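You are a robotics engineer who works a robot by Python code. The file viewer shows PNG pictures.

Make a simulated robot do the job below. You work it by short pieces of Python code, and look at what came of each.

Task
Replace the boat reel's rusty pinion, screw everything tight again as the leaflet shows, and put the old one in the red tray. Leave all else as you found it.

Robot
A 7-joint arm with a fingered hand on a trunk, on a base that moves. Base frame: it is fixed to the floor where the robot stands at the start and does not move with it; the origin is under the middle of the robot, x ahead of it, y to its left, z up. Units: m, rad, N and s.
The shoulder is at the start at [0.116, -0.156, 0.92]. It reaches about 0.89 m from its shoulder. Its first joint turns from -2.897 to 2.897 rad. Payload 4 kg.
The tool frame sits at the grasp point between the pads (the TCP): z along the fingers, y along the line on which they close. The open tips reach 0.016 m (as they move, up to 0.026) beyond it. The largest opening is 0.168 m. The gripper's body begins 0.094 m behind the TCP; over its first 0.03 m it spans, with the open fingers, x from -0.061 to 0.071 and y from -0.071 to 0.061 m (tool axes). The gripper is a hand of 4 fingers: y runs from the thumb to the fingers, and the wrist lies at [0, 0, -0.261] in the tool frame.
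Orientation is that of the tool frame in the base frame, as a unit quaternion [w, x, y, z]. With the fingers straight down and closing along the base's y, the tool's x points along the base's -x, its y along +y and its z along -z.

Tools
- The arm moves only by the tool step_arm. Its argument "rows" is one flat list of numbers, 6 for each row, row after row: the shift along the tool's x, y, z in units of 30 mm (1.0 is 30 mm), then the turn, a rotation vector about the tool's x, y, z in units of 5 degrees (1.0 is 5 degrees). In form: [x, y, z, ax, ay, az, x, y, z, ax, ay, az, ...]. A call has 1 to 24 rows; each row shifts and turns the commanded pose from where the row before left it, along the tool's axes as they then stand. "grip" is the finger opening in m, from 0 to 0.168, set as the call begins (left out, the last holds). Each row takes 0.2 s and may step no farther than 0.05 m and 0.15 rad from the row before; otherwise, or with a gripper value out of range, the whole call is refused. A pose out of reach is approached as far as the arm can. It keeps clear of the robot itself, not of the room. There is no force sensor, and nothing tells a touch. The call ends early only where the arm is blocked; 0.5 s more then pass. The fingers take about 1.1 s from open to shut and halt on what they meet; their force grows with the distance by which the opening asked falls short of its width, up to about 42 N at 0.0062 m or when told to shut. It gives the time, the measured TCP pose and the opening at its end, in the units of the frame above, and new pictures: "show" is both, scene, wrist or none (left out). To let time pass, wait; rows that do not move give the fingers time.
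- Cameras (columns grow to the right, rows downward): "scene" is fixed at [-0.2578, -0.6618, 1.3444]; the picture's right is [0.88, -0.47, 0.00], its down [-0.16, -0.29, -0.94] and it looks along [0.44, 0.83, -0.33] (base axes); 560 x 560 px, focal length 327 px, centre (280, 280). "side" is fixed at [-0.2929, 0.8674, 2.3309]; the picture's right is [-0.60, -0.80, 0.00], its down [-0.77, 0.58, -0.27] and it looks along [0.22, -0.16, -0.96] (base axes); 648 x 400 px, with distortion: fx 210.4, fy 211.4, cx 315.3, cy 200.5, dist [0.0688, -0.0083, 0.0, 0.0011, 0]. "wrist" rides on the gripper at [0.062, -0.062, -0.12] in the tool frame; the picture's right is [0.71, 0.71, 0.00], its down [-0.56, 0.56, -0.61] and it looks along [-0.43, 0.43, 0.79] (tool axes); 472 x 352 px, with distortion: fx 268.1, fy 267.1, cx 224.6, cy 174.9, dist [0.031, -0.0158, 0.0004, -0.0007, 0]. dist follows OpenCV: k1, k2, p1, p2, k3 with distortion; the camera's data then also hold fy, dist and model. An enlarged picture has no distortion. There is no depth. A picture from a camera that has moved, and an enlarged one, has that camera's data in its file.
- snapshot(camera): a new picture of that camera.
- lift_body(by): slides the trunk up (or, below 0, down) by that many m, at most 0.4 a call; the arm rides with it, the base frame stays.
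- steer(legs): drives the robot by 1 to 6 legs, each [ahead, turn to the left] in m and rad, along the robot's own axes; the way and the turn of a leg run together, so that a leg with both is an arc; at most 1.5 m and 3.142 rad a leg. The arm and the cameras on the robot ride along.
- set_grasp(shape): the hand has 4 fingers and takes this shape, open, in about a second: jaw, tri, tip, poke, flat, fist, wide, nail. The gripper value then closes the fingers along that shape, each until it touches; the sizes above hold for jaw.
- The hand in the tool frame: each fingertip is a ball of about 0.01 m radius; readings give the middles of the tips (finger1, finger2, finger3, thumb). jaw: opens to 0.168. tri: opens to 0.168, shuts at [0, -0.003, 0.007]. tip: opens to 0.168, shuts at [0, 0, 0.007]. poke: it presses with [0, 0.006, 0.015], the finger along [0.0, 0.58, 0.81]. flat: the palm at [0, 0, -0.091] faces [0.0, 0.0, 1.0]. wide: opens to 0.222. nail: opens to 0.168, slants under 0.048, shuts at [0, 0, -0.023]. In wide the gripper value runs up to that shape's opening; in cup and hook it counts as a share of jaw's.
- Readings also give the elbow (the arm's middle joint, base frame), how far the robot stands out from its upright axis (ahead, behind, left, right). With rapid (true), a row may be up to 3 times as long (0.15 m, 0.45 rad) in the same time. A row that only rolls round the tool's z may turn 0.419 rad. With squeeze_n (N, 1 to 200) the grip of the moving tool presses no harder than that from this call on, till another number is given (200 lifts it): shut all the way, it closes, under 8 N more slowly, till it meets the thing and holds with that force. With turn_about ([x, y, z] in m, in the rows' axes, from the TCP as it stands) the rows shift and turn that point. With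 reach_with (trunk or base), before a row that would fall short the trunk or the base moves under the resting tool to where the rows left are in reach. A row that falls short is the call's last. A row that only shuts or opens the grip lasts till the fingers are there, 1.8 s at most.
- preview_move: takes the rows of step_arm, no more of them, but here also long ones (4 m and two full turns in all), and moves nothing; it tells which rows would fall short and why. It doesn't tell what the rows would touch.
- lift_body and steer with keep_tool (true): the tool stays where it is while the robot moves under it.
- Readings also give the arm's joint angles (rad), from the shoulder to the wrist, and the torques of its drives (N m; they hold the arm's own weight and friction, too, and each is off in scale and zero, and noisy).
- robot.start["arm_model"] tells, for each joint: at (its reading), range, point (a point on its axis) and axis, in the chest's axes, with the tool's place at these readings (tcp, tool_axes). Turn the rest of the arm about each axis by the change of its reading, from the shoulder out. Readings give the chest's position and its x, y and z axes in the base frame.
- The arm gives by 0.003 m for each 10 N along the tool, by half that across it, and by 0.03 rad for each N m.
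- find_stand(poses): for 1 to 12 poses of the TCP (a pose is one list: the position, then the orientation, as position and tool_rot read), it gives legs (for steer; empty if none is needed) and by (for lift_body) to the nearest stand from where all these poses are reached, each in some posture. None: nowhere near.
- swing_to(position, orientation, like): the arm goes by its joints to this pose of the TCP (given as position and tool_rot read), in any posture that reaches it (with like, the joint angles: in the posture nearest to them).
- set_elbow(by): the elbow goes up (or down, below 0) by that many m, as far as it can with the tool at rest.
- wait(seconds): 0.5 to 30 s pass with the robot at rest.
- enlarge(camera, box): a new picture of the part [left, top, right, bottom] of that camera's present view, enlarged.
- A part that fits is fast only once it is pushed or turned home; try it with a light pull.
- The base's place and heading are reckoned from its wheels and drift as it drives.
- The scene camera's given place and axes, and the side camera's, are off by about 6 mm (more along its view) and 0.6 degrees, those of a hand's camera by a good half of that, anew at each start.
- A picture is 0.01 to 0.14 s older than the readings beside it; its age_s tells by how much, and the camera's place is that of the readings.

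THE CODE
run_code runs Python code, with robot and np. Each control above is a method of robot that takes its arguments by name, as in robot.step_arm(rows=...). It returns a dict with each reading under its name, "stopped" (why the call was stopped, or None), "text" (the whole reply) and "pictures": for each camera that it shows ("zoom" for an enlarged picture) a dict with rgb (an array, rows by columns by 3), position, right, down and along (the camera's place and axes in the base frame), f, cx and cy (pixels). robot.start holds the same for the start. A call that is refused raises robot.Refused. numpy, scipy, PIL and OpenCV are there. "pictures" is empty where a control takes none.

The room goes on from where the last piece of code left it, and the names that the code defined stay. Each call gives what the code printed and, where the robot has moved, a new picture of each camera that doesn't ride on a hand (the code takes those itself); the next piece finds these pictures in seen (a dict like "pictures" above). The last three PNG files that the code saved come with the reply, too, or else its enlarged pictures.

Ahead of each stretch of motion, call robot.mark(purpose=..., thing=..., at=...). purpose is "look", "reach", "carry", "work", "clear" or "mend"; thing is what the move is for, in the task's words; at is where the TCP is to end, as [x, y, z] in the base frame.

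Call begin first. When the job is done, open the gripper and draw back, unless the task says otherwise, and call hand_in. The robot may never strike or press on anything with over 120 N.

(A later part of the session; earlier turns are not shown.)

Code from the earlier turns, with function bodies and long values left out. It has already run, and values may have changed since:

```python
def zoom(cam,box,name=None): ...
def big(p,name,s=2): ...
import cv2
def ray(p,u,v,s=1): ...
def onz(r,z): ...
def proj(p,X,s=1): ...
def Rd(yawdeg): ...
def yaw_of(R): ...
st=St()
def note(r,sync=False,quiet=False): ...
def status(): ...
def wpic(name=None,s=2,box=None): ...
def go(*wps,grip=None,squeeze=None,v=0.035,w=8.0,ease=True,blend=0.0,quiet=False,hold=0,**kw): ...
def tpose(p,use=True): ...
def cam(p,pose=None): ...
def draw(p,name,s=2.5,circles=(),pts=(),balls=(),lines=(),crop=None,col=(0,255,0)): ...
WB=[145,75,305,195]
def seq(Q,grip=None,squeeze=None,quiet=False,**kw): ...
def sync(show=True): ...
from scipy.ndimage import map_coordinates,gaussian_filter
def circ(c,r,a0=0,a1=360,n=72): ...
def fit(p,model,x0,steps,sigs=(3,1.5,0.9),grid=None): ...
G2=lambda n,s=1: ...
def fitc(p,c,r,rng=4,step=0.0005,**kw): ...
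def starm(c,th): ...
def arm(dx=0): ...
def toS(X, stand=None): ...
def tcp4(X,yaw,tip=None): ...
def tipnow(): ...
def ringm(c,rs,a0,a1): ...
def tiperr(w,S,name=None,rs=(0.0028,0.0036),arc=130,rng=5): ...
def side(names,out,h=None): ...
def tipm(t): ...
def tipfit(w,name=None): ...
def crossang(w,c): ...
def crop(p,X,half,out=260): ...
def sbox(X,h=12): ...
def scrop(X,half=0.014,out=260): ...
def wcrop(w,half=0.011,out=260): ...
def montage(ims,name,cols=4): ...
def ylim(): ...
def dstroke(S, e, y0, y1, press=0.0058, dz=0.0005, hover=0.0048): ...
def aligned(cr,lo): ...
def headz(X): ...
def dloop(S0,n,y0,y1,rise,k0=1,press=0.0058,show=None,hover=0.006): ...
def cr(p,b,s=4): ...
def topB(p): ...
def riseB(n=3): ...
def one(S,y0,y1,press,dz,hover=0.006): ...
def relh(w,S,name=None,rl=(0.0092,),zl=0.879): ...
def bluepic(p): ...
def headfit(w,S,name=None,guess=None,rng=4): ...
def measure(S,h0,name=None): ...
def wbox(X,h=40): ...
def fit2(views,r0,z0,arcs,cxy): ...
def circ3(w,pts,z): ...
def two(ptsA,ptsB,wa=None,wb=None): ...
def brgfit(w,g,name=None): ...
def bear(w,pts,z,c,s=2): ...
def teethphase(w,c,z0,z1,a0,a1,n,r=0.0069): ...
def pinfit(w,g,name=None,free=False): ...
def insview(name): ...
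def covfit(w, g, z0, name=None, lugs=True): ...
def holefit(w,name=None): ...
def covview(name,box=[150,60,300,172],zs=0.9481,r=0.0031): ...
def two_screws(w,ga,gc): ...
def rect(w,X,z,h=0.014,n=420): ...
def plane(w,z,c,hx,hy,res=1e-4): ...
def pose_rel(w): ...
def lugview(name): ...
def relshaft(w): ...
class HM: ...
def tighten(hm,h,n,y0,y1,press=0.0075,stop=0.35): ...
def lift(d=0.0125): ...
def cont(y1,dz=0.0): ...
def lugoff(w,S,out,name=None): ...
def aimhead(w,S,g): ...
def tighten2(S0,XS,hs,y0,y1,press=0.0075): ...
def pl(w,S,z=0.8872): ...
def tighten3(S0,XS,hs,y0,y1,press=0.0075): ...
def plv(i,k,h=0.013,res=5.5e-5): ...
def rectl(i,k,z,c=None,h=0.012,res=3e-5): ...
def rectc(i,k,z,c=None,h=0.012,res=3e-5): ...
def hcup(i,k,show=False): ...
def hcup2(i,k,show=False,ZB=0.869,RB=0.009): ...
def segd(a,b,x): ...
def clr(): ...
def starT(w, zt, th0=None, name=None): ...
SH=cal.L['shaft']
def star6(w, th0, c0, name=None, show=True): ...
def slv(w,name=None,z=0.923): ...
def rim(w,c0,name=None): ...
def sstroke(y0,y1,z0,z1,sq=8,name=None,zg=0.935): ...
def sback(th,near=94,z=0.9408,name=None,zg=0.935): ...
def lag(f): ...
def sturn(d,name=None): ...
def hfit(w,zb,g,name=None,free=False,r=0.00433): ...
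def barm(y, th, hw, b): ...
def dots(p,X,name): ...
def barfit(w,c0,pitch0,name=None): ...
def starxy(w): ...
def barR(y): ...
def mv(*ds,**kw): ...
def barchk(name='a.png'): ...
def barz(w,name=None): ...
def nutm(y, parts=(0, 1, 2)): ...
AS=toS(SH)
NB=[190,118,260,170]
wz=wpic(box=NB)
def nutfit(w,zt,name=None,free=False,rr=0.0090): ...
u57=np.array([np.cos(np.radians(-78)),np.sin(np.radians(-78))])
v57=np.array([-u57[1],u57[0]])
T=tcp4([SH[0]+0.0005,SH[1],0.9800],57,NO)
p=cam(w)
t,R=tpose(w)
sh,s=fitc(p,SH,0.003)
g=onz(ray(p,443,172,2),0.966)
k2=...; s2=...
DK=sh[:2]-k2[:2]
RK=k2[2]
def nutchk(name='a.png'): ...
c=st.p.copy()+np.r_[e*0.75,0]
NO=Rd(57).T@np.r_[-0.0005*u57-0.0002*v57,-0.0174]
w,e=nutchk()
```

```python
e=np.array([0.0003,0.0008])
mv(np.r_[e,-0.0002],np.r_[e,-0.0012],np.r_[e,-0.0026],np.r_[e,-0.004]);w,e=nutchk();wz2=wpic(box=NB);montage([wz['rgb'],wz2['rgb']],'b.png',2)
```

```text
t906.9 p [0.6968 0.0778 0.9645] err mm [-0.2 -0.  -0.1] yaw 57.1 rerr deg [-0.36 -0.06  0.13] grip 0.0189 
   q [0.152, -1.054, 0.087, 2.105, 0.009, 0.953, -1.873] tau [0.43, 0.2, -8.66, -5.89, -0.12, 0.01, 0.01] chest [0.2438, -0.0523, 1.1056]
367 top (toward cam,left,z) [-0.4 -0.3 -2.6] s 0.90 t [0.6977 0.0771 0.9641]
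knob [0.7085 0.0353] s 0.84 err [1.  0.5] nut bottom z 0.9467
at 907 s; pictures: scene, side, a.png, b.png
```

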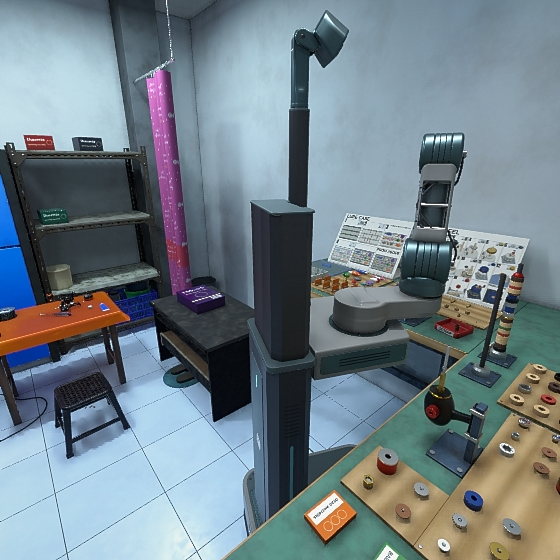

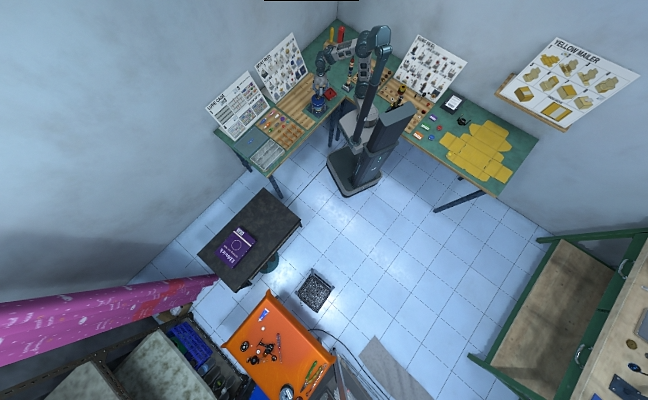

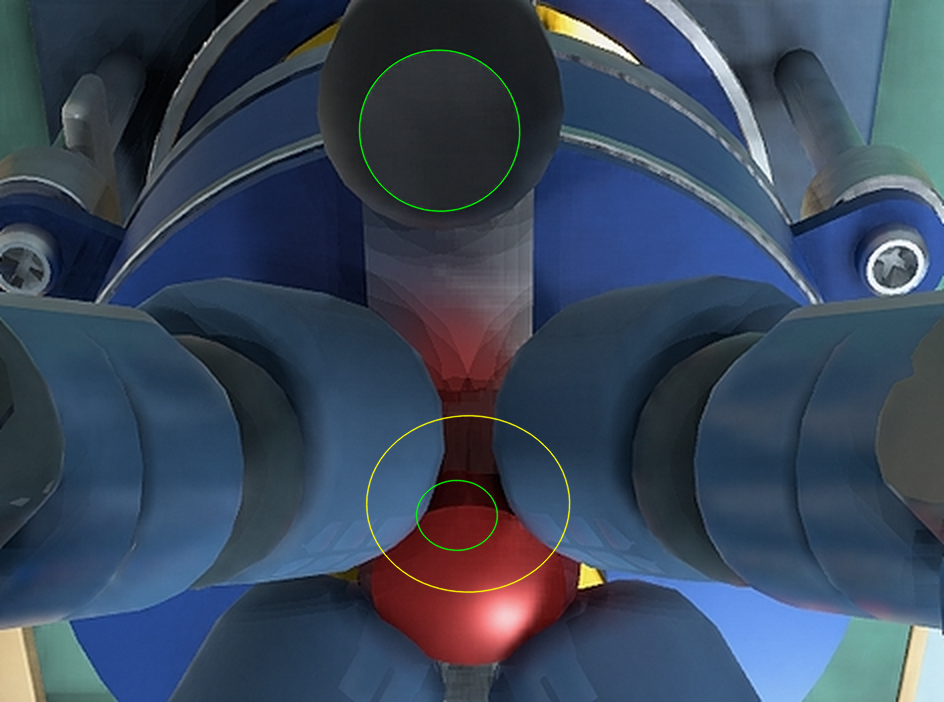

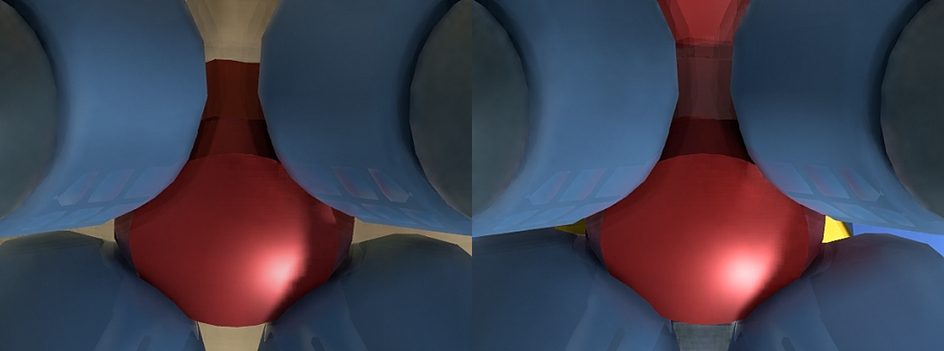

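```python
e=np.array([0.0008,0.0003])
mv(np.r_[e,-0.0002],np.r_[e,-0.0012],np.r_[e,-0.0024],np.r_[e,-0.0034]);w,e=nutchk();wz2=wpic(box=NB);montage([wz['rgb'],wz2['rgb']],'b.png',2)
```

```text
t908.0 p [0.6974 0.0783 0.9596] err mm [-0.4  0.2 -1.6] yaw 57.2 rerr deg [-0.31  0.09  0.23] grip 0.0194 
   q [0.152, -1.049, 0.103, 2.105, 0.007, 0.939, -1.874] tau [1.29, 0.56, -9.73, -6.93, 0.27, -0.28, -0.02] chest [0.2437, -0.0522, 1.1055]
369 top (toward cam,left,z) [-0.  -1.6 -2.6] s 0.86 t [0.6989 0.0785 0.9594]
knob [0.7081 0.0358] s 0.82 err [-0.5 -0.5] nut bottom z 0.9420
at 908 s; pictures: scene, side, a.png, b.png
```

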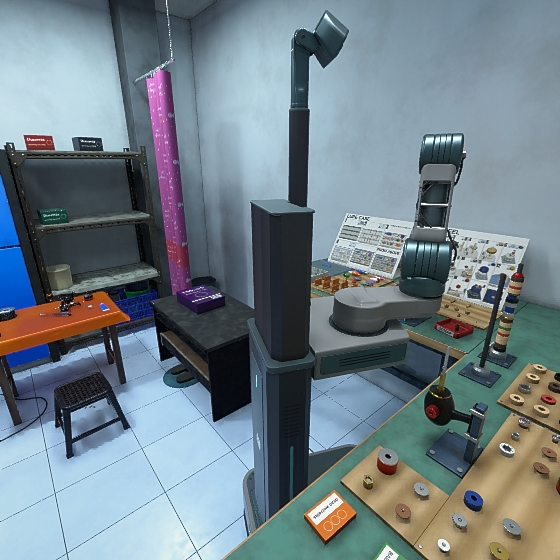

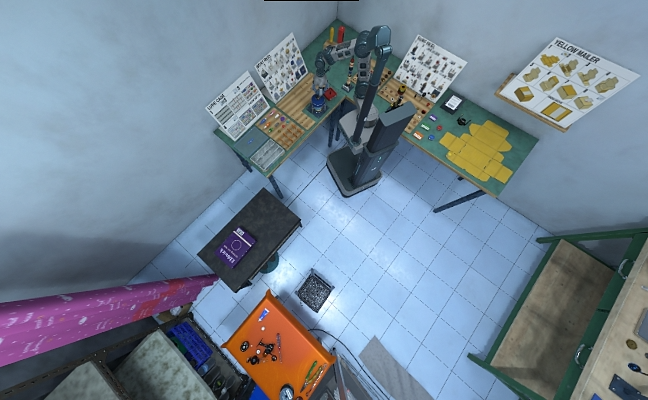

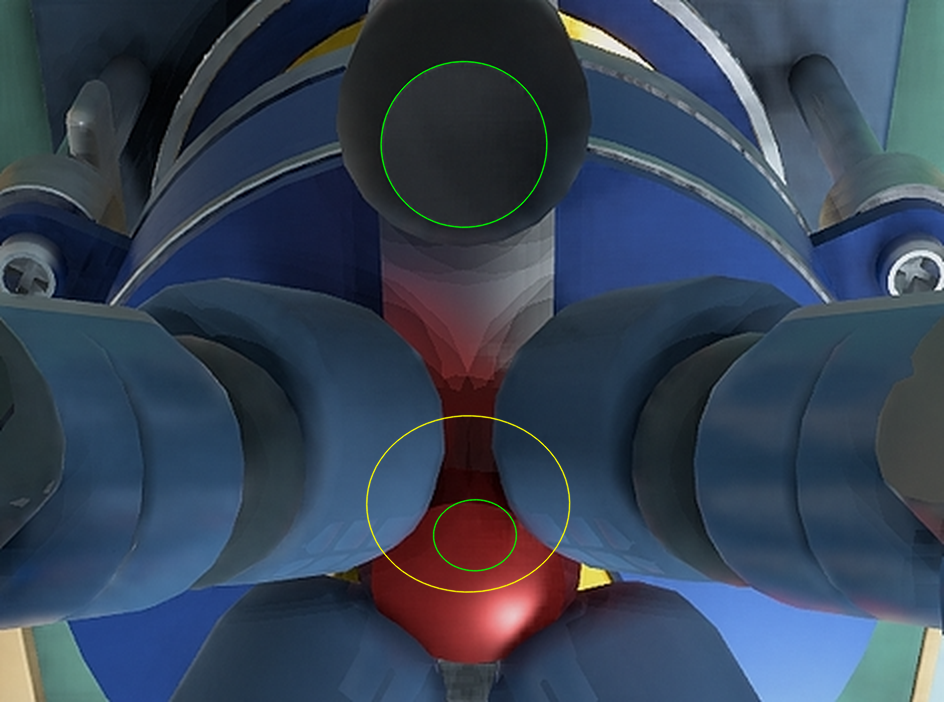

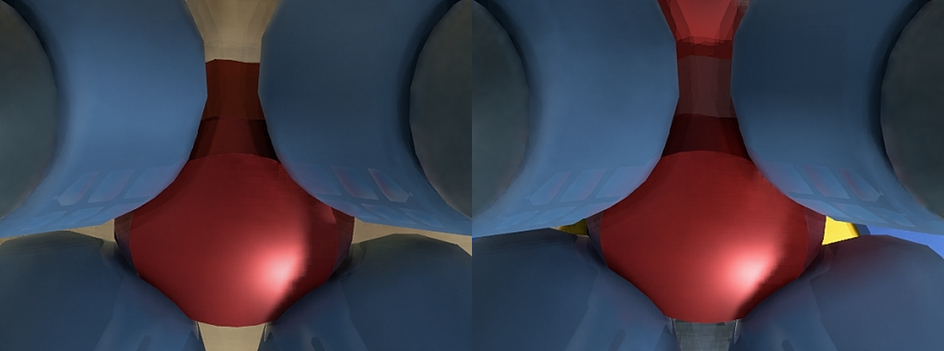

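```python
robot.mark(purpose='work',thing='red nut',at=[float(AS[0]),float(AS[1]),0.958])
c=np.r_[st.p,st.yaw]+[-0.0003,-0.0002,0,0]
seq([c+[0,0,-0.0012,0],c+[0,0,-0.0022,-4],c+[0,0,-0.0028,-9],c+[0,0,-0.003,-13]]);print(st.r['fingertips'])
w=wpic(box=WB);big(w,'b.png',2)
c=np.r_[st.p,st.yaw];seq([c+[0,0,0.0005,0],c+[0,0,0.001,2],c+[0,0,0.004,8],c+[0,0,0.012,13],c+[0,0,0.022,13],c+[0,0,0.028,13]],0.034)
w=wpic(box=(145,55,305,175));big(w,'a.png',2)
montage([st.W[i]['rgb'] for i in (20,21,22,27,28,29)],'c.png',3);print([(i,st.W[i]['rgb'].shape,st.W[i]['cp'].round(4).tolist(),round(yaw_of(st.W[i]['cR']))) for i in range(14,31)])
```

```text
t909.3 p [0.6978 0.0782 0.958 ] err mm [ 0.3  0.3 -0.2] yaw 44.5 rerr deg [-0.11 -0.04  0.52] grip 0.0191 
   q [0.136, -1.025, 0.096, 2.121, 0.002, 0.927, -1.658] tau [1.28, 0.68, -8.11, -5.37, 0.54, -0.36, 0.04] chest [0.2433, -0.0522, 1.1056]
[[0.0174, 0.0003, 0.0054], [-0.0004, 0.0182, 0.0057], [-0.0164, 0.0002, 0.0063], [-0.0007, -0.0156, 0.0059]]
t911.5 p [0.7004 0.0782 0.9842] err mm [ 2.9  0.3 -2. ] yaw 57.1 rerr deg [-0.26 -0.01  0.13] grip 0.0343 
   q [0.147, -1.037, 0.058, 2.065, 0.005, 1.023, -1.881] tau [1.05, 0.51, -9.12, -6.61, -0.04, 0.03, 0.05] chest [0.2439, -0.0522, 1.1055]
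[(14, (351, 472, 3), [0.691, 0.077, 1.0], 110), (15, (351, 472, 3), [0.691, 0.077, 1.0], 110), (16, (351, 472, 3), [0.691, 0.077, 1.0], 110), (17, (351, 472, 3), [0.691, 0.077, 1.0], 110), (18, (351, 472, 3), [0.691, 0.077, 1.0], 110), (19, (351, 472, 3), [0.6983, 0.0777, 0.972], -130), (20, (351, 472, 3), [0.6983, 0.0777, 0.9548], -128), (21, (351, 472, 3), [0.6983, 0.0777, 0.9548], -28), (22, (351, 472, 3), [0.6983, 0.0777, 0.9515], -108), (23, (351, 472, 3), [0.6983, 0.0777, 0.9515], -108), (24, (351, 472, 3), [0.6983, 0.0777, 0.9515], -44), (25, (351, 472, 3), [0.6983, 0.0777, 0.9522], -43), (26, (351, 472, 3), [0.6983, 0.0777, 0.9551], -33), (27, (351, 472, 3), [0.6983, 0.0777, 0.9635], 102), (28, (351, 472, 3), [0.6983, 0.0777, 0.967], 75), (29, (351, 472, 3), [0.6976, 0.0779, 0.98], 75), (30, (351, 472, 3), [0.6983, 0.0777, 0.972], 57)]
at 912 s; pictures: scene, side, b.png, a.png, c.png
```

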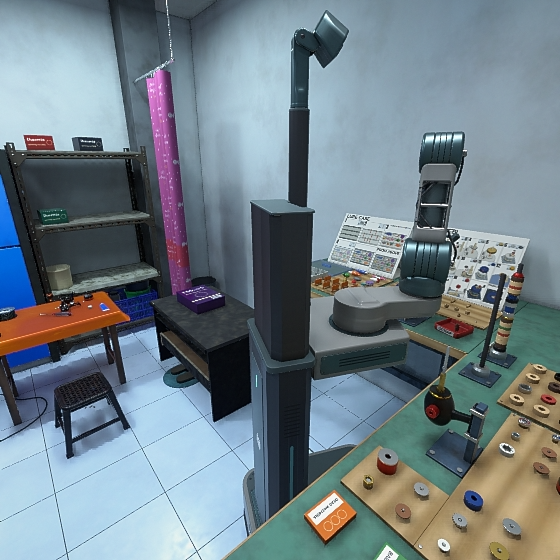

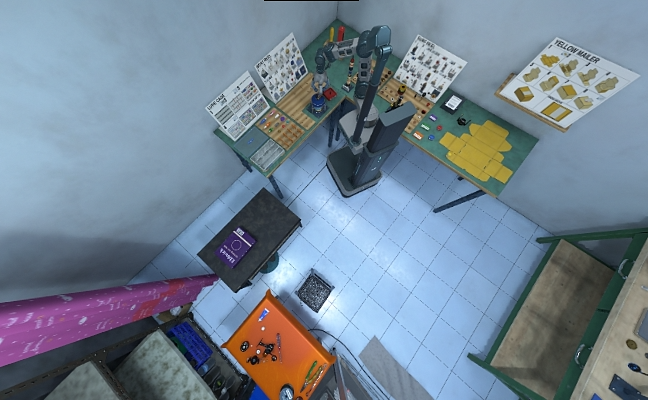

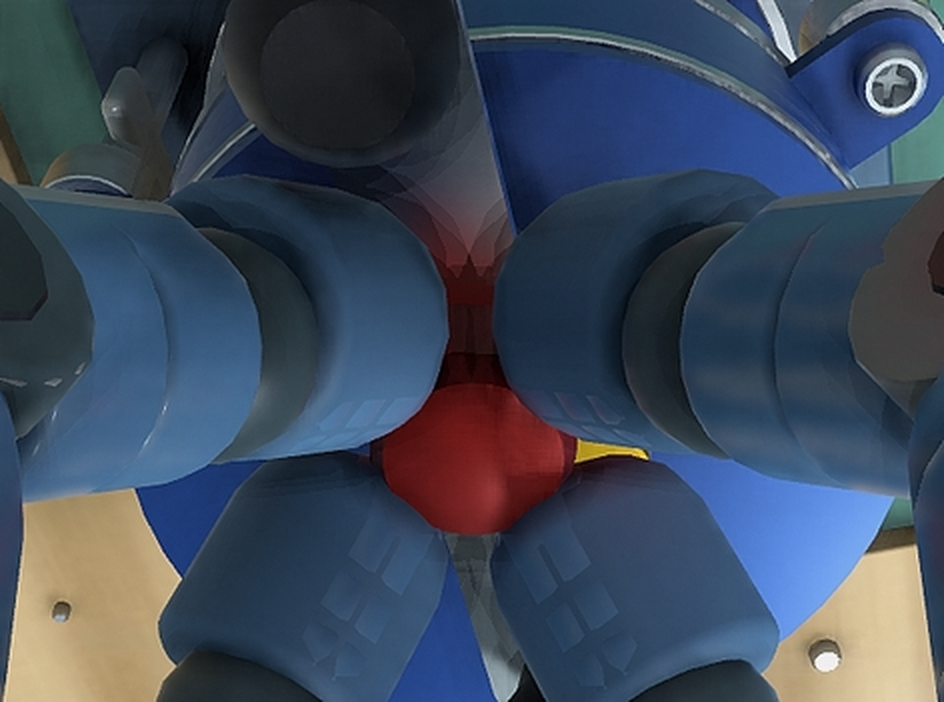

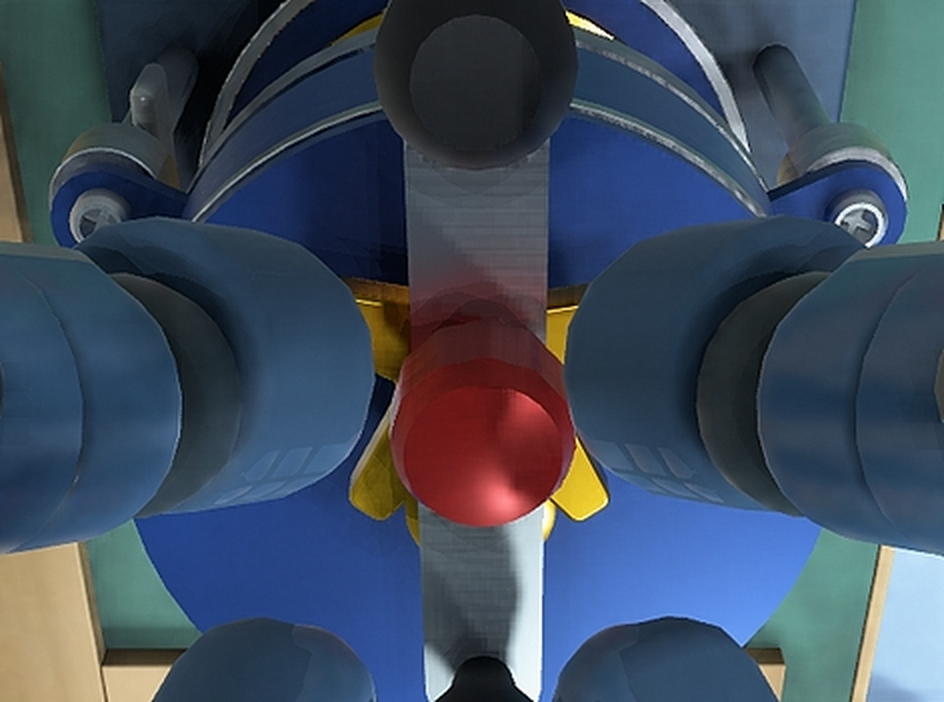

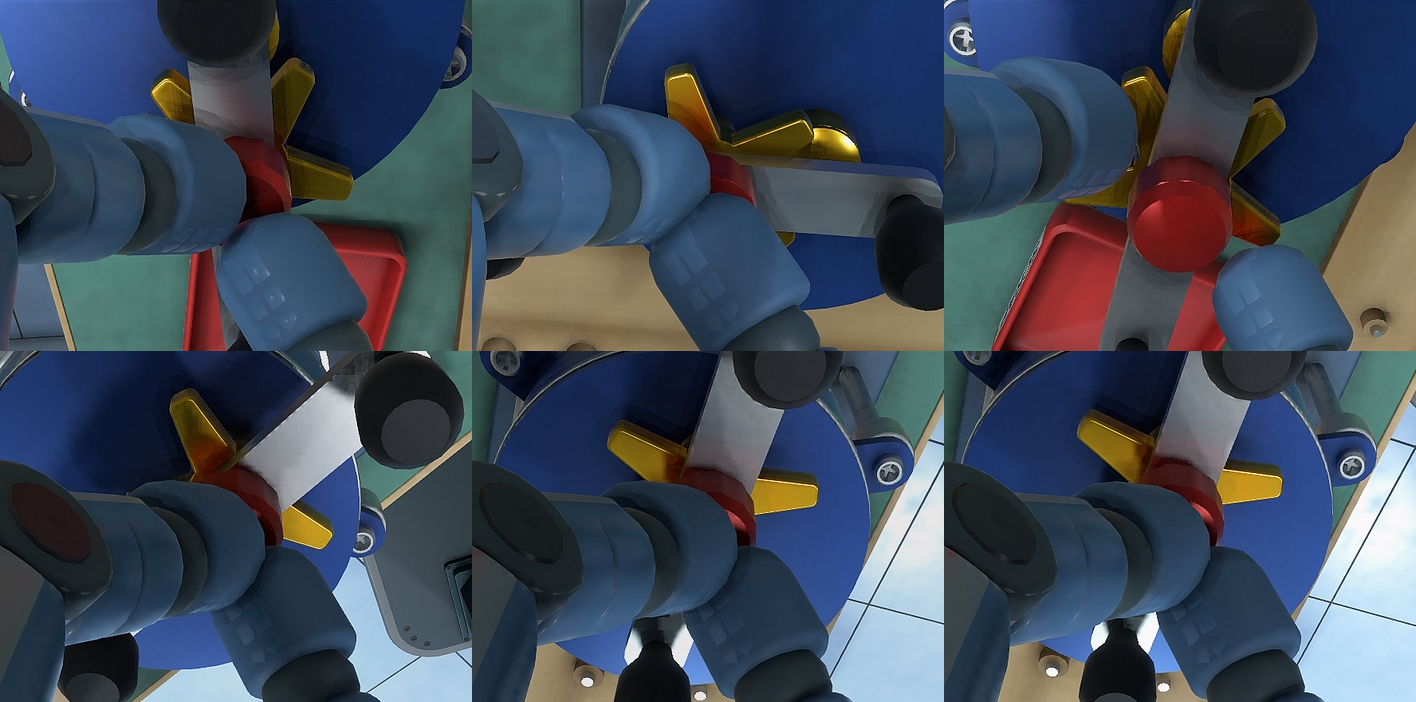

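```python
def nuth(w,z0,name=None,th=64.6):
    p=cam(w);t,R=tpose(w);b=np.degrees(np.arctan2(*(p['position']-SH)[[1,0]]))
    X0,T0=starm(np.zeros(3),th);ub=np.array([np.cos(np.radians(-77)),np.sin(np.radians(-77))]);m=(np.abs(X0[:,0]*-ub[1]+X0[:,1]*ub[0])>0.0115)&(np.hypot(X0[:,0],X0[:,1])>0.013)
    X0,T0=X0[m],T0[m];uv=proj(p,X0+[SH[0],SH[1],0.9331]);im=p['rgb'].astype(float);gold=cv2.dilate(((im[...,0]>1.5*im[...,2]+15)&(im[...,1]>0.6*im[...,0])).astype(np.uint8),np.ones((9,9)))
    m=map_coordinates(gold,uv[:,::-1].T,order=0)>0;X0,T0=X0[m],T0[m]
    x,s=fit(p,lambda y:(X0+[y[0],y[1],0.9331],T0),SH[:2],[3e-4,3e-4],grid=G2(6),sigs=(2,1.2,0.8))
    v=np.array([-np.sin(np.radians(b)),np.cos(np.radians(b))])
    y,s2=fit(p,lambda y:circ([*(x+v*y[1]),y[0]],0.009),[z0,0],[3e-4,2e-4],grid=[(a,c_) for a in range(-9,10) for c_ in (-2,0,2)],sigs=(2,1.2,0.8))
    print(w['id'],'star',x,'n',m.sum(),'s %.2f'%s,'ring z %.2f mm'%(y[0]*1e3),'lat %.2f'%(y[1]*1e3),'s %.2f'%s2)
    if name: dots(p,np.r_[X0+[x[0],x[1],0.9331],circ([*(x+v*y[1]),y[0]],0.009)[0]],name)
    return y[0]
nuth(w,0.956,'a.png');nuth(st.W[22],0.953,'b.png',65.7);nuth(st.W[30],0.956,'c.png',65.7)
for i in (19,25,26): nuth(st.W[i],0.953,None,65.7)
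```

```text
372 star [0.6988 0.0787] n 30 s 1.39 ring z 956.45 mm lat 0.28 s 1.17
22 star [0.6993 0.0771] n 44 s 1.25 ring z 951.94 mm lat 0.14 s 1.00
30 star [0.6983 0.0782] n 25 s 1.56 ring z 956.20 mm lat -0.23 s 1.24
19 star [0.6989 0.0784] n 44 s 1.26 ring z 952.02 mm lat 0.32 s 1.19
25 star [0.6977 0.0773] n 38 s 1.47 ring z 952.94 mm lat -0.29 s 1.02
26 star [0.6988 0.0764] n 38 s 1.10 ring z 953.93 mm lat -0.18 s 0.79
at 912 s; pictures: a.png, b.png, c.png
```

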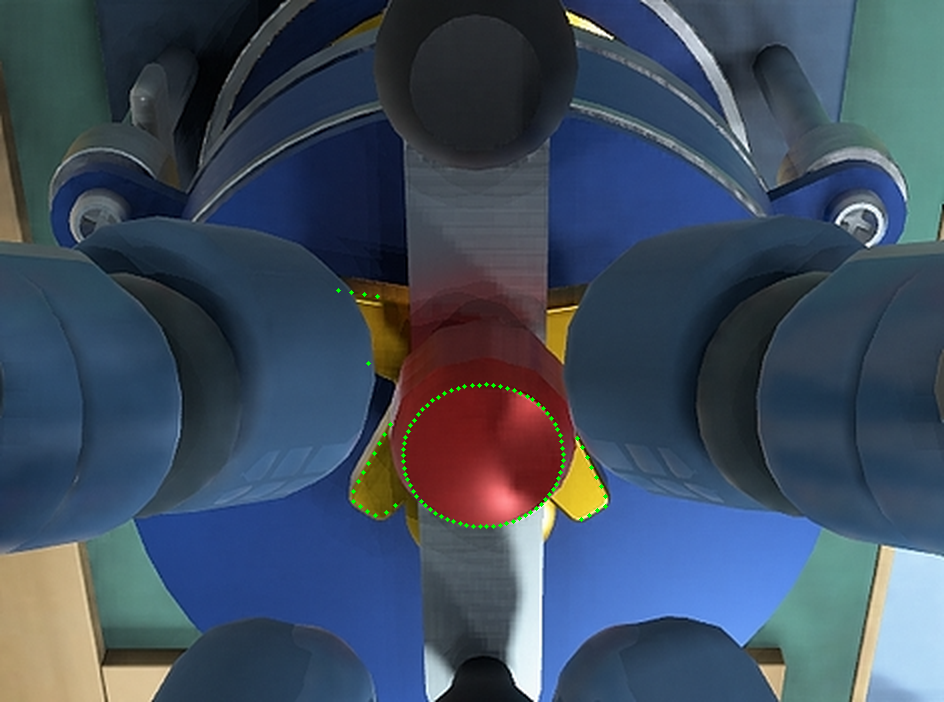

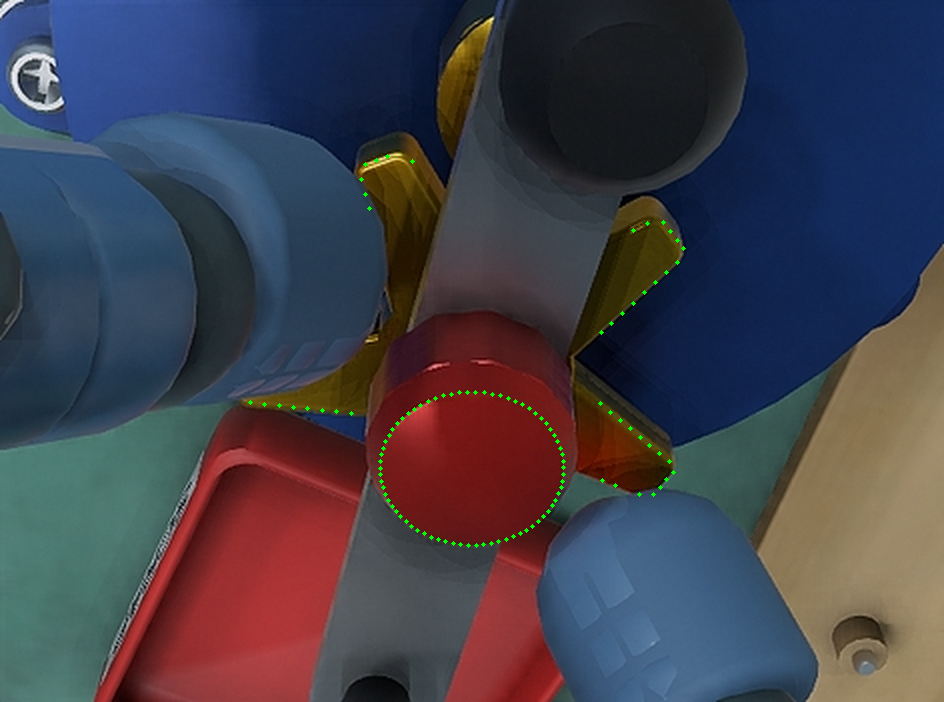

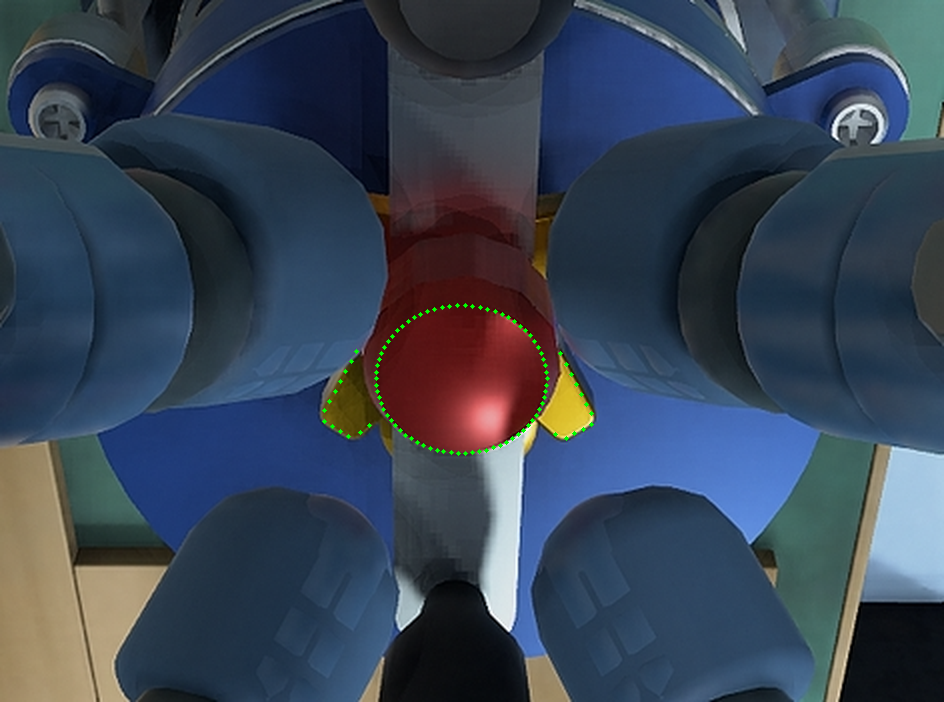

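```python
r=note(robot.set_grasp(shape='tip'),quiet=True);sync()
NXY=toS(SH)[:2]+[0.0003,0.0002]
c=np.r_[st.p,st.yaw];seq([[NXY[0],NXY[1],0.9855,64],[NXY[0],NXY[1],0.985,72],[NXY[0],NXY[1],0.9845,80],[NXY[0],NXY[1],0.984,87],[NXY[0],NXY[1],0.9835,92]],0.003,10)
print(st.r['fingertips'],ylim())
def rollQ(z0,z1,y0,y1,w=23.3):
    n=int(np.ceil(abs(y1-y0)/w))+1;wt=np.ones(n);wt[0]=wt[-1]=0.5;return [np.r_[NXY,z0+(z1-z0)*a,y0+(y1-y0)*a] for a in np.cumsum(wt)/wt.sum()]
def spin2(zp,y0=92,y1=-230,dz=-0.0007,up=0.009):
    Q=[np.r_[NXY,zp+0.004,y0],np.r_[NXY,zp+0.0005,y0-2],np.r_[NXY,zp,y0-8]]+rollQ(zp,zp+dz,y0-8,y1,22)
    seq(Q,quiet=True);e=np.array(st.r['position'])-st.p;print('zp %.4f'%zp,'z %.4f'%st.r['position'][2],'err',np.round(e*1e3,1),'tau',st.r['joint torques'][2:4],st.r['joint torques'][6],'grip',st.r['grip_width']);return wpic(box=WB)
wp=spin2(0.9688);big(wp,'a.png',2)
```

```text
aim - record mm [ 0.5 -0.1 -1.9]
t914.0 p [0.698  0.077  0.9831] err mm [ 1.1 -1.2 -0.4] yaw 92.4 rerr deg [-0.24 -0.09  0.43] grip 0.1335 
   q [0.188, -1.101, 0.072, 2.047, 0.009, 1.023, -2.478] tau [0.34, -0.05, -9.63, -6.31, 0.06, -0.06, 0.07] chest [0.2439, -0.0521, 1.1055]
[[0.1242, 0.0001, -0.0131], [-0.0002, 0.0762, 0.007], [-0.124, 0.0, -0.0129], [0.0003, -0.0757, 0.0076]] (np.float64(-238.02368999535418), np.float64(122.02298846485513))
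zp 0.9688 z 0.9700 err [-0.5 -0.3  1.9] tau [-6.31, -6.84] -0.03 grip 0.0017
at 919 s; pictures: scene, side, a.png
```

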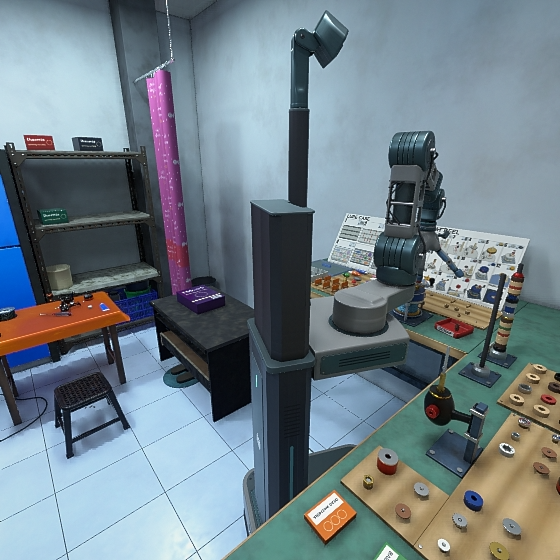

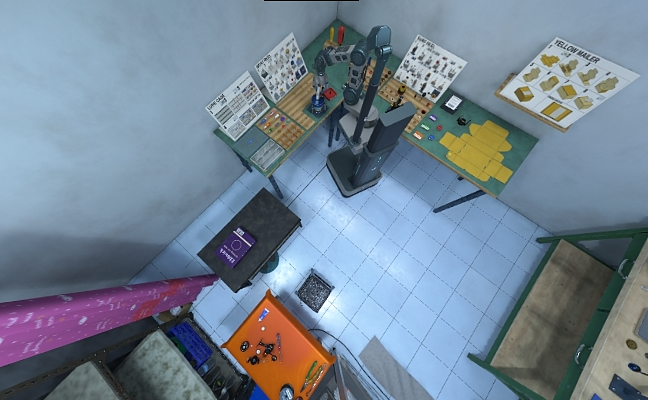

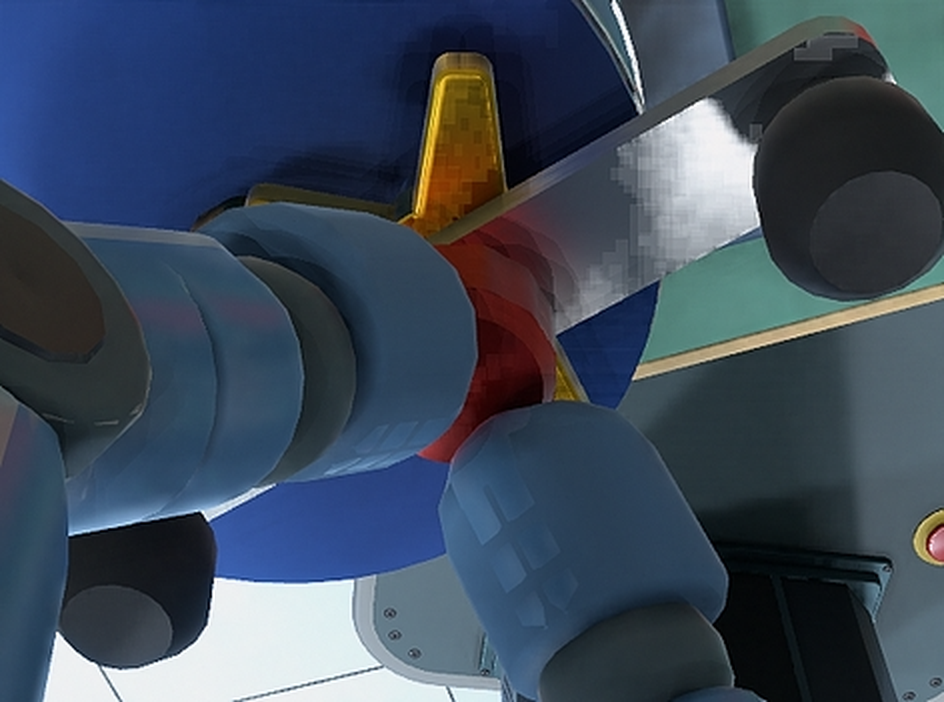

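```python
p=cam(wp);print('knob2',onz(ray(p,886,232,2),0.966),'knob1',onz(ray(p,118,626,2),0.966))
a=onz(ray(p,886,232,2),0.966)-onz(ray(p,118,626,2),0.966);print('bearing',np.degrees(np.arctan2(a[1],a[0])))
p2=zoom('side',(300,80,340,115));big(p2,'b.png',1.2);status();print(st.r['fingertips'])
```

```text
knob2 [0.7181 0.0377 0.966 ] knob1 [0.679  0.1175 0.966 ]
bearing -63.8769436459358
t918.6 p [0.6964 0.0779 0.97  ] err mm [-0.5 -0.3  1.9] yaw 130.1 rerr deg [-0.15 -0.06  0.1 ] grip 0.0017 
   q [-0.421, -0.206, -0.124, 2.32, 0.003, 0.948, 2.868] tau [0.53, -0.25, -6.31, -6.84, 0.02, -0.59, -0.03] chest [0.2428, -0.0534, 1.1044]
[[0.1242, 0.0001, -0.0131], [0.0006, 0.0087, 0.0076], [-0.124, 0.0, -0.0129], [-0.0005, -0.0117, 0.0074]]
at 919 s; pictures: b.png
```

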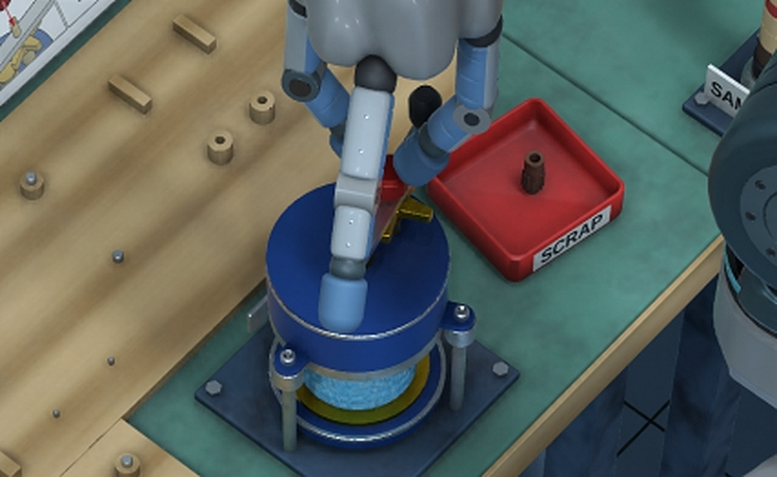

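```python
robot.mark(purpose='mend',thing='handle',at=[float(NXY[0]),float(NXY[1]),0.9685])
c=np.r_[st.p,st.yaw]
seq([c+[0,0,0.003,0],c+[0,0,0.005,1],c+[0,0,0.004,3],c+[0,0,0.001,6]],0.069,200);print(st.r['fingertips'])
assert abs(st.r['grip_width']-0.069)<0.005
ys=[-212,-197,-185,-175,-163,-145,-125,-105,-85,-66,-50,-37,-28,-22,-19]
seq([np.r_[NXY,0.9688,y] for y in ys])
def hbear(w,name=None,b0=-77):
    p=cam(w);o=[]
    for sg in (1,-1):
        f=lambda y:circ([SH[0]+y[1]+sg*0.0443*np.cos(np.radians(y[0])),SH[1]+y[2]+sg*0.0443*np.sin(np.radians(y[0])),0.966],0.006)
        x,s=fit(p,f,[b0,0,0],[1,4e-4,4e-4],grid=[(a,b,c_) for a in range(-20,21) for b,c_ in ((0,0),(2,0),(-2,0),(0,2),(0,-2))],sigs=(1.5,1,0.8));o.append((f(x)[0],s))
    a=o[0][0].mean(0)-o[1][0].mean(0);print('handle bearing %.1f'%np.degrees(np.arctan2(a[1],a[0])),'len %.1f'%(np.linalg.norm(a)*1e3),[round(k[1],2) for k in o])
    if name: dots(p,np.r_[o[0][0],o[1][0]],name)
w=wpic(box=(105,50,345,230));hbear(w,'a.png');w=wpic(box=WB);nuth(w,0.956,'b.png')
```

```text
t919.8 p [0.698  0.078  0.9708] err mm [ 1.1 -0.2  1.7] yaw 136.5 rerr deg [-0.3  -0.13  0.46] grip 0.0672 
   q [-0.408, -0.232, -0.122, 2.316, 0.007, 0.946, 2.768] tau [1.07, 0.35, -7.3, -6.16, -0.09, -0.11, 0.01] chest [0.2432, -0.0533, 1.1044]
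[[0.1242, 0.0001, -0.0131], [0.0004, 0.0446, 0.0058], [-0.124, 0.0, -0.0129], [0.0003, -0.0438, 0.0067]]
t923.1 p [0.6974 0.0778 0.97  ] err mm [ 0.5 -0.4  1.2] yaw -18.6 rerr deg [-0.13 -0.09  0.36] grip 0.067 
   q [0.045, -0.909, 0.021, 2.159, 0.002, 0.96, -0.583] tau [0.82, -0.04, -8.49, -6.44, 0.01, 0.04, 0.01] chest [0.2431, -0.0534, 1.1047]
handle bearing -85.2 len 88.5 [np.float64(1.08), np.float64(1.34)]
375 star [0.6989 0.0777] n 51 s 1.27 ring z 956.88 mm lat -0.52 s 0.97
at 923 s; pictures: scene, side, a.png, b.png
```

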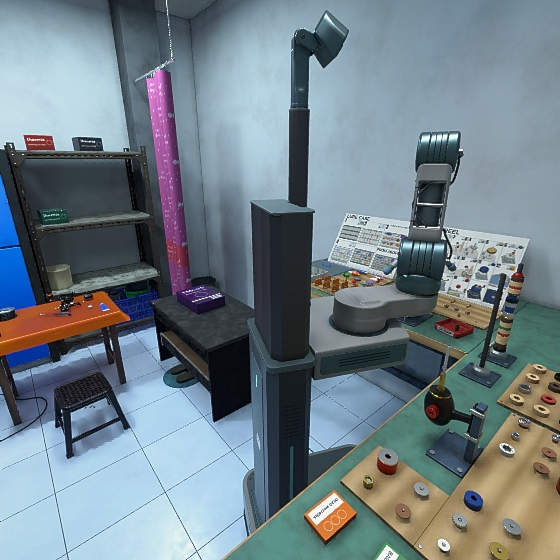

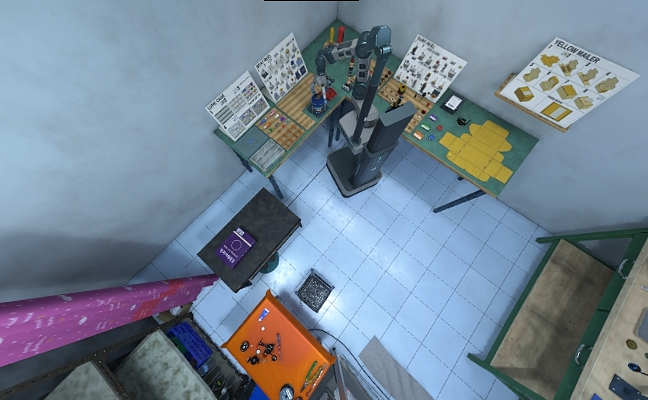

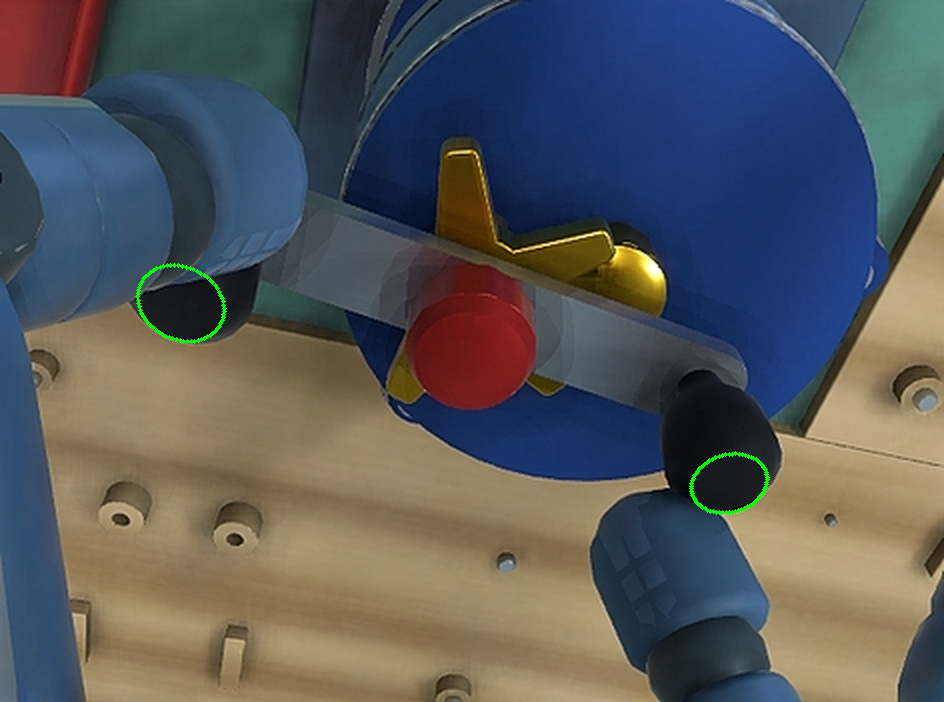

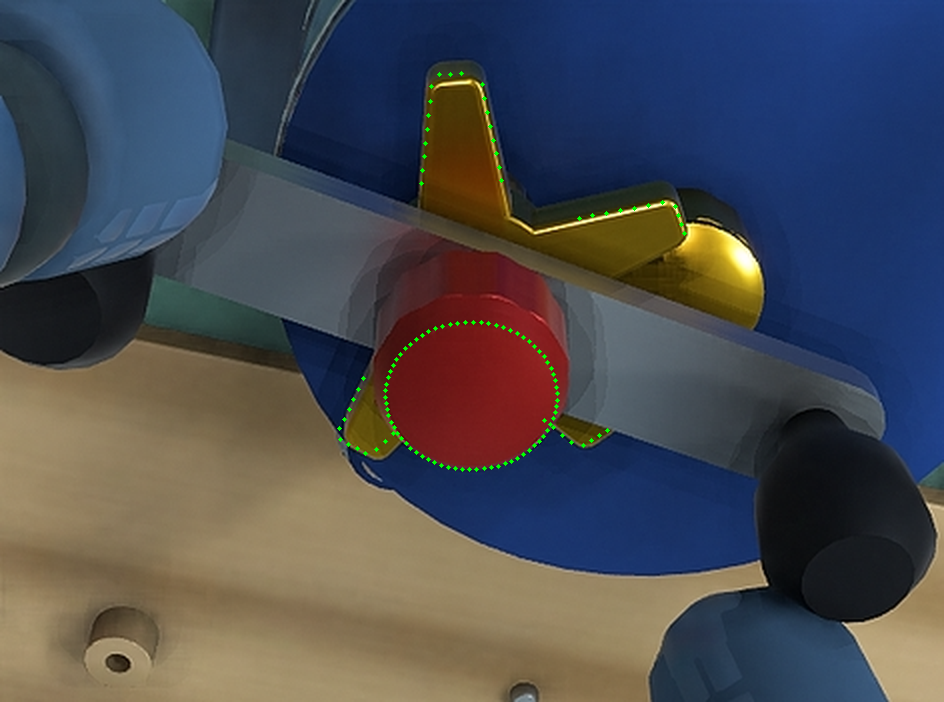

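```python
seq([np.r_[NXY,z,y] for z,y in ((0.9688,-16),(0.9688,-12.5),(0.9688,-10.5),(0.9688,-10.5001),(0.973,-12),(0.981,-13),(0.986,-11))],quiet=True)
robot.mark(purpose='work',thing='red nut',at=[float(NXY[0]),float(NXY[1]),0.9655])
seq(rollQ(0.986,0.985,-11,92,20),0.003,200);print(st.r['fingertips'])
w=wpic(box=(105,20,345,200));big(w,'b.png',2)
assert st.r['grip_width']<0.007
seq([np.r_[NXY,0.979,92]],None,20,quiet=True)
wp=spin2(0.9685);big(wp,'a.png',2)
```

```text
t926.9 p [0.697  0.0783 0.9857] err mm [0.1 0.1 0.7] yaw 92.3 rerr deg [-0.32 -0.01  0.27] grip 0.0027 
   q [0.194, -1.105, 0.073, 2.039, 0.009, 1.033, -2.477] tau [0.6, -0.16, -9.55, -6.33, 0.05, 0.02, 0.01] chest [0.2432, -0.0533, 1.1047]
[[0.1242, 0.0001, -0.0131], [-0.0005, 0.0132, 0.0069], [-0.124, 0.0, -0.0129], [0.0001, -0.01, 0.0069]]
zp 0.9685 z 0.9724 err [ 0.6 -0.3  4.6] tau [-5.98, -4.64] 0.04 grip 0.0
at 932 s; pictures: scene, side, b.png, a.png
```

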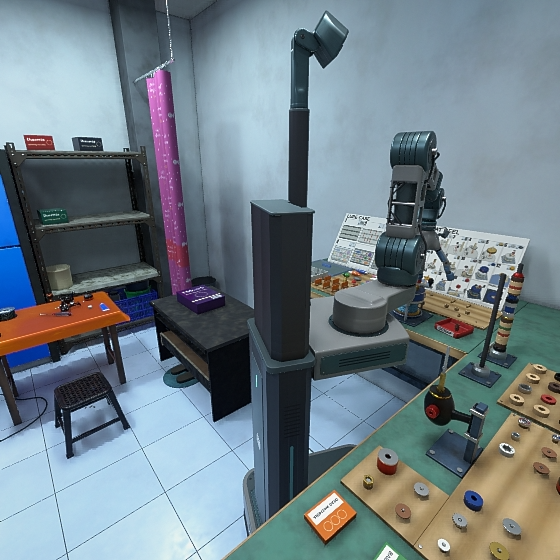

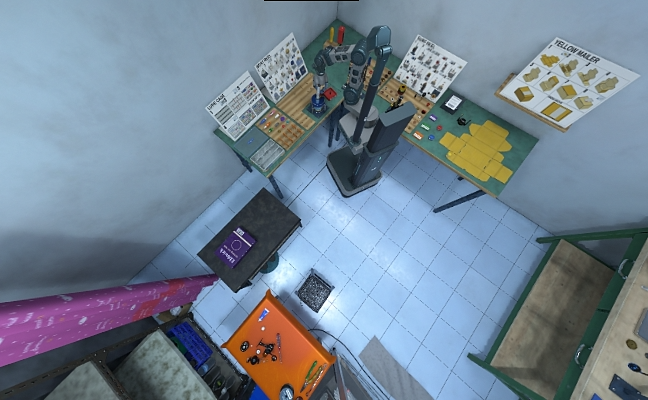

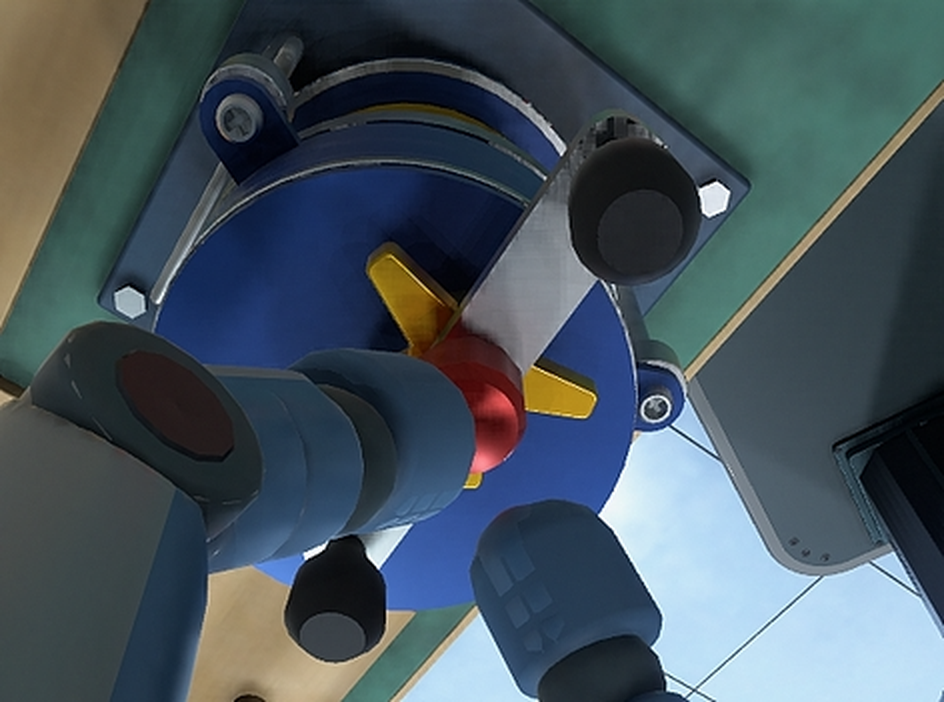

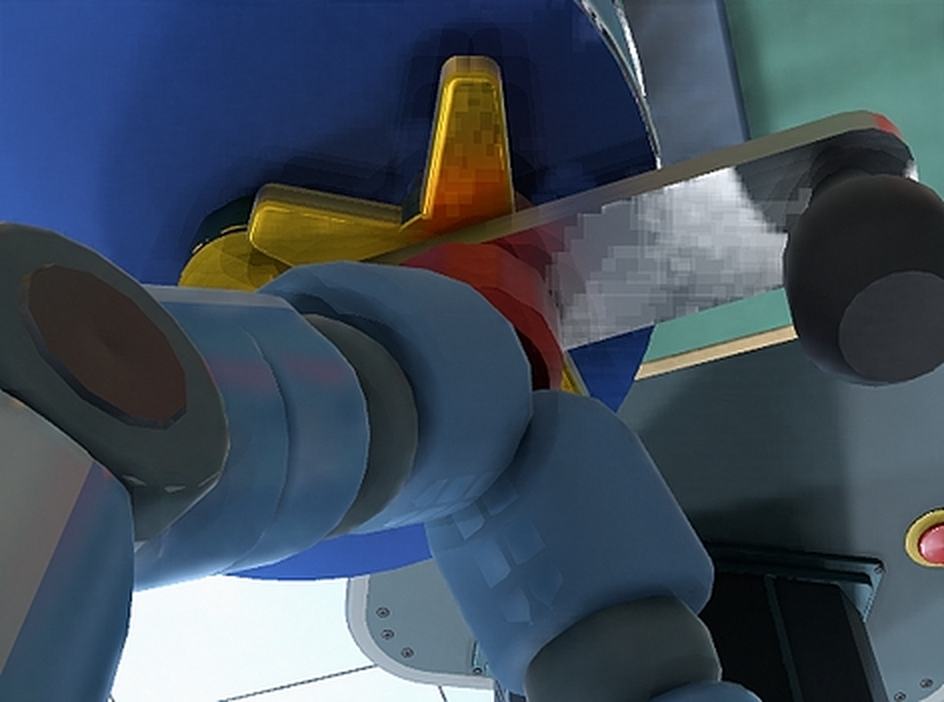

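```python
wref=w
def nuth2(w,z0,name=None,th=64.6):
    p=cam(w);t,R=tpose(w);b=np.degrees(np.arctan2(*(p['position']-SH)[[1,0]]));im=p['rgb'].astype(float)
    X0,T0=starm(np.zeros(3),th);ub=np.array([np.cos(np.radians(-77)),np.sin(np.radians(-77))]);m=(np.abs(X0[:,0]*-ub[1]+X0[:,1]*ub[0])>0.0115)&(np.hypot(X0[:,0],X0[:,1])>0.013)
    X0,T0=X0[m],T0[m];uv=proj(p,X0+[SH[0]+0.0005,SH[1],0.9331]);gold=cv2.dilate(((im[...,0]>1.5*im[...,2]+15)&(im[...,1]>0.6*im[...,0])).astype(np.uint8),np.ones((9,9)))
    m=map_coordinates(gold,uv[:,::-1].T,order=0)>0;X0,T0=X0[m],T0[m]
    x,s=fit(p,lambda y:(X0+[y[0],y[1],0.9331],T0),SH[:2],[3e-4,3e-4],grid=G2(6),sigs=(2,1.2,0.8))
    v=np.array([-np.sin(np.radians(b)),np.cos(np.radians(b))]);red=cv2.dilate(((im[...,0]>1.6*im[...,1]+8)&(im[...,0]>1.4*im[...,2])).astype(np.uint8),np.ones((7,7)))
    X1,T1=circ([0,0,0],0.009);uv=proj(p,X1*0.85+np.r_[x,z0]);m=map_coordinates(cv2.erode(red,np.ones((9,9))),uv[:,::-1].T,order=0)>0;X1,T1=X1[m],T1[m]
    y,s2=fit(p,lambda y:(X1+[*(x+v*y[1]),y[0]],T1),[z0,0],[3e-4,2e-4],grid=[(a,c_) for a in range(-5,6) for c_ in (-2,0,2)],sigs=(1.5,1.2,0.8))
    print(w['id'],'star',x,'s %.2f'%s,'ring z %.2f mm'%(y[0]*1e3),'lat %.2f'%(y[1]*1e3),'n',m.sum(),'s %.2f'%s2)
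    if name: dots(p,np.r_[X0+[x[0],x[1],0.9331],X1+[*(x+v*y[1]),y[0]]],name)
    return y[0]
def wind(z=0.982,y=92):
    c=np.r_[st.p,st.yaw];seq([np.r_[NXY,c[2]+0.005,c[3]],np.r_[NXY,c[2]+0.0105,c[3]+3]]+rollQ(c[2]+0.0105,z,c[3]+3,y),quiet=True);return wpic(box=(145,55,305,175))
nuth2(wref,0.9562,'b.png');hbear(wref)
w=wind();nuth2(w,0.9556,'a.png')
```

```text
376 star [0.6989 0.0781] s 1.59 ring z 956.01 mm lat -0.34 n 33 s 1.34
handle bearing -76.6 len 88.2 [np.float64(0.91), np.float64(1.61)]
378 star [0.6984 0.0796] s 1.31 ring z 955.48 mm lat -0.70 n 27 s 1.15
at 936 s; pictures: scene, side, b.png, a.png
```

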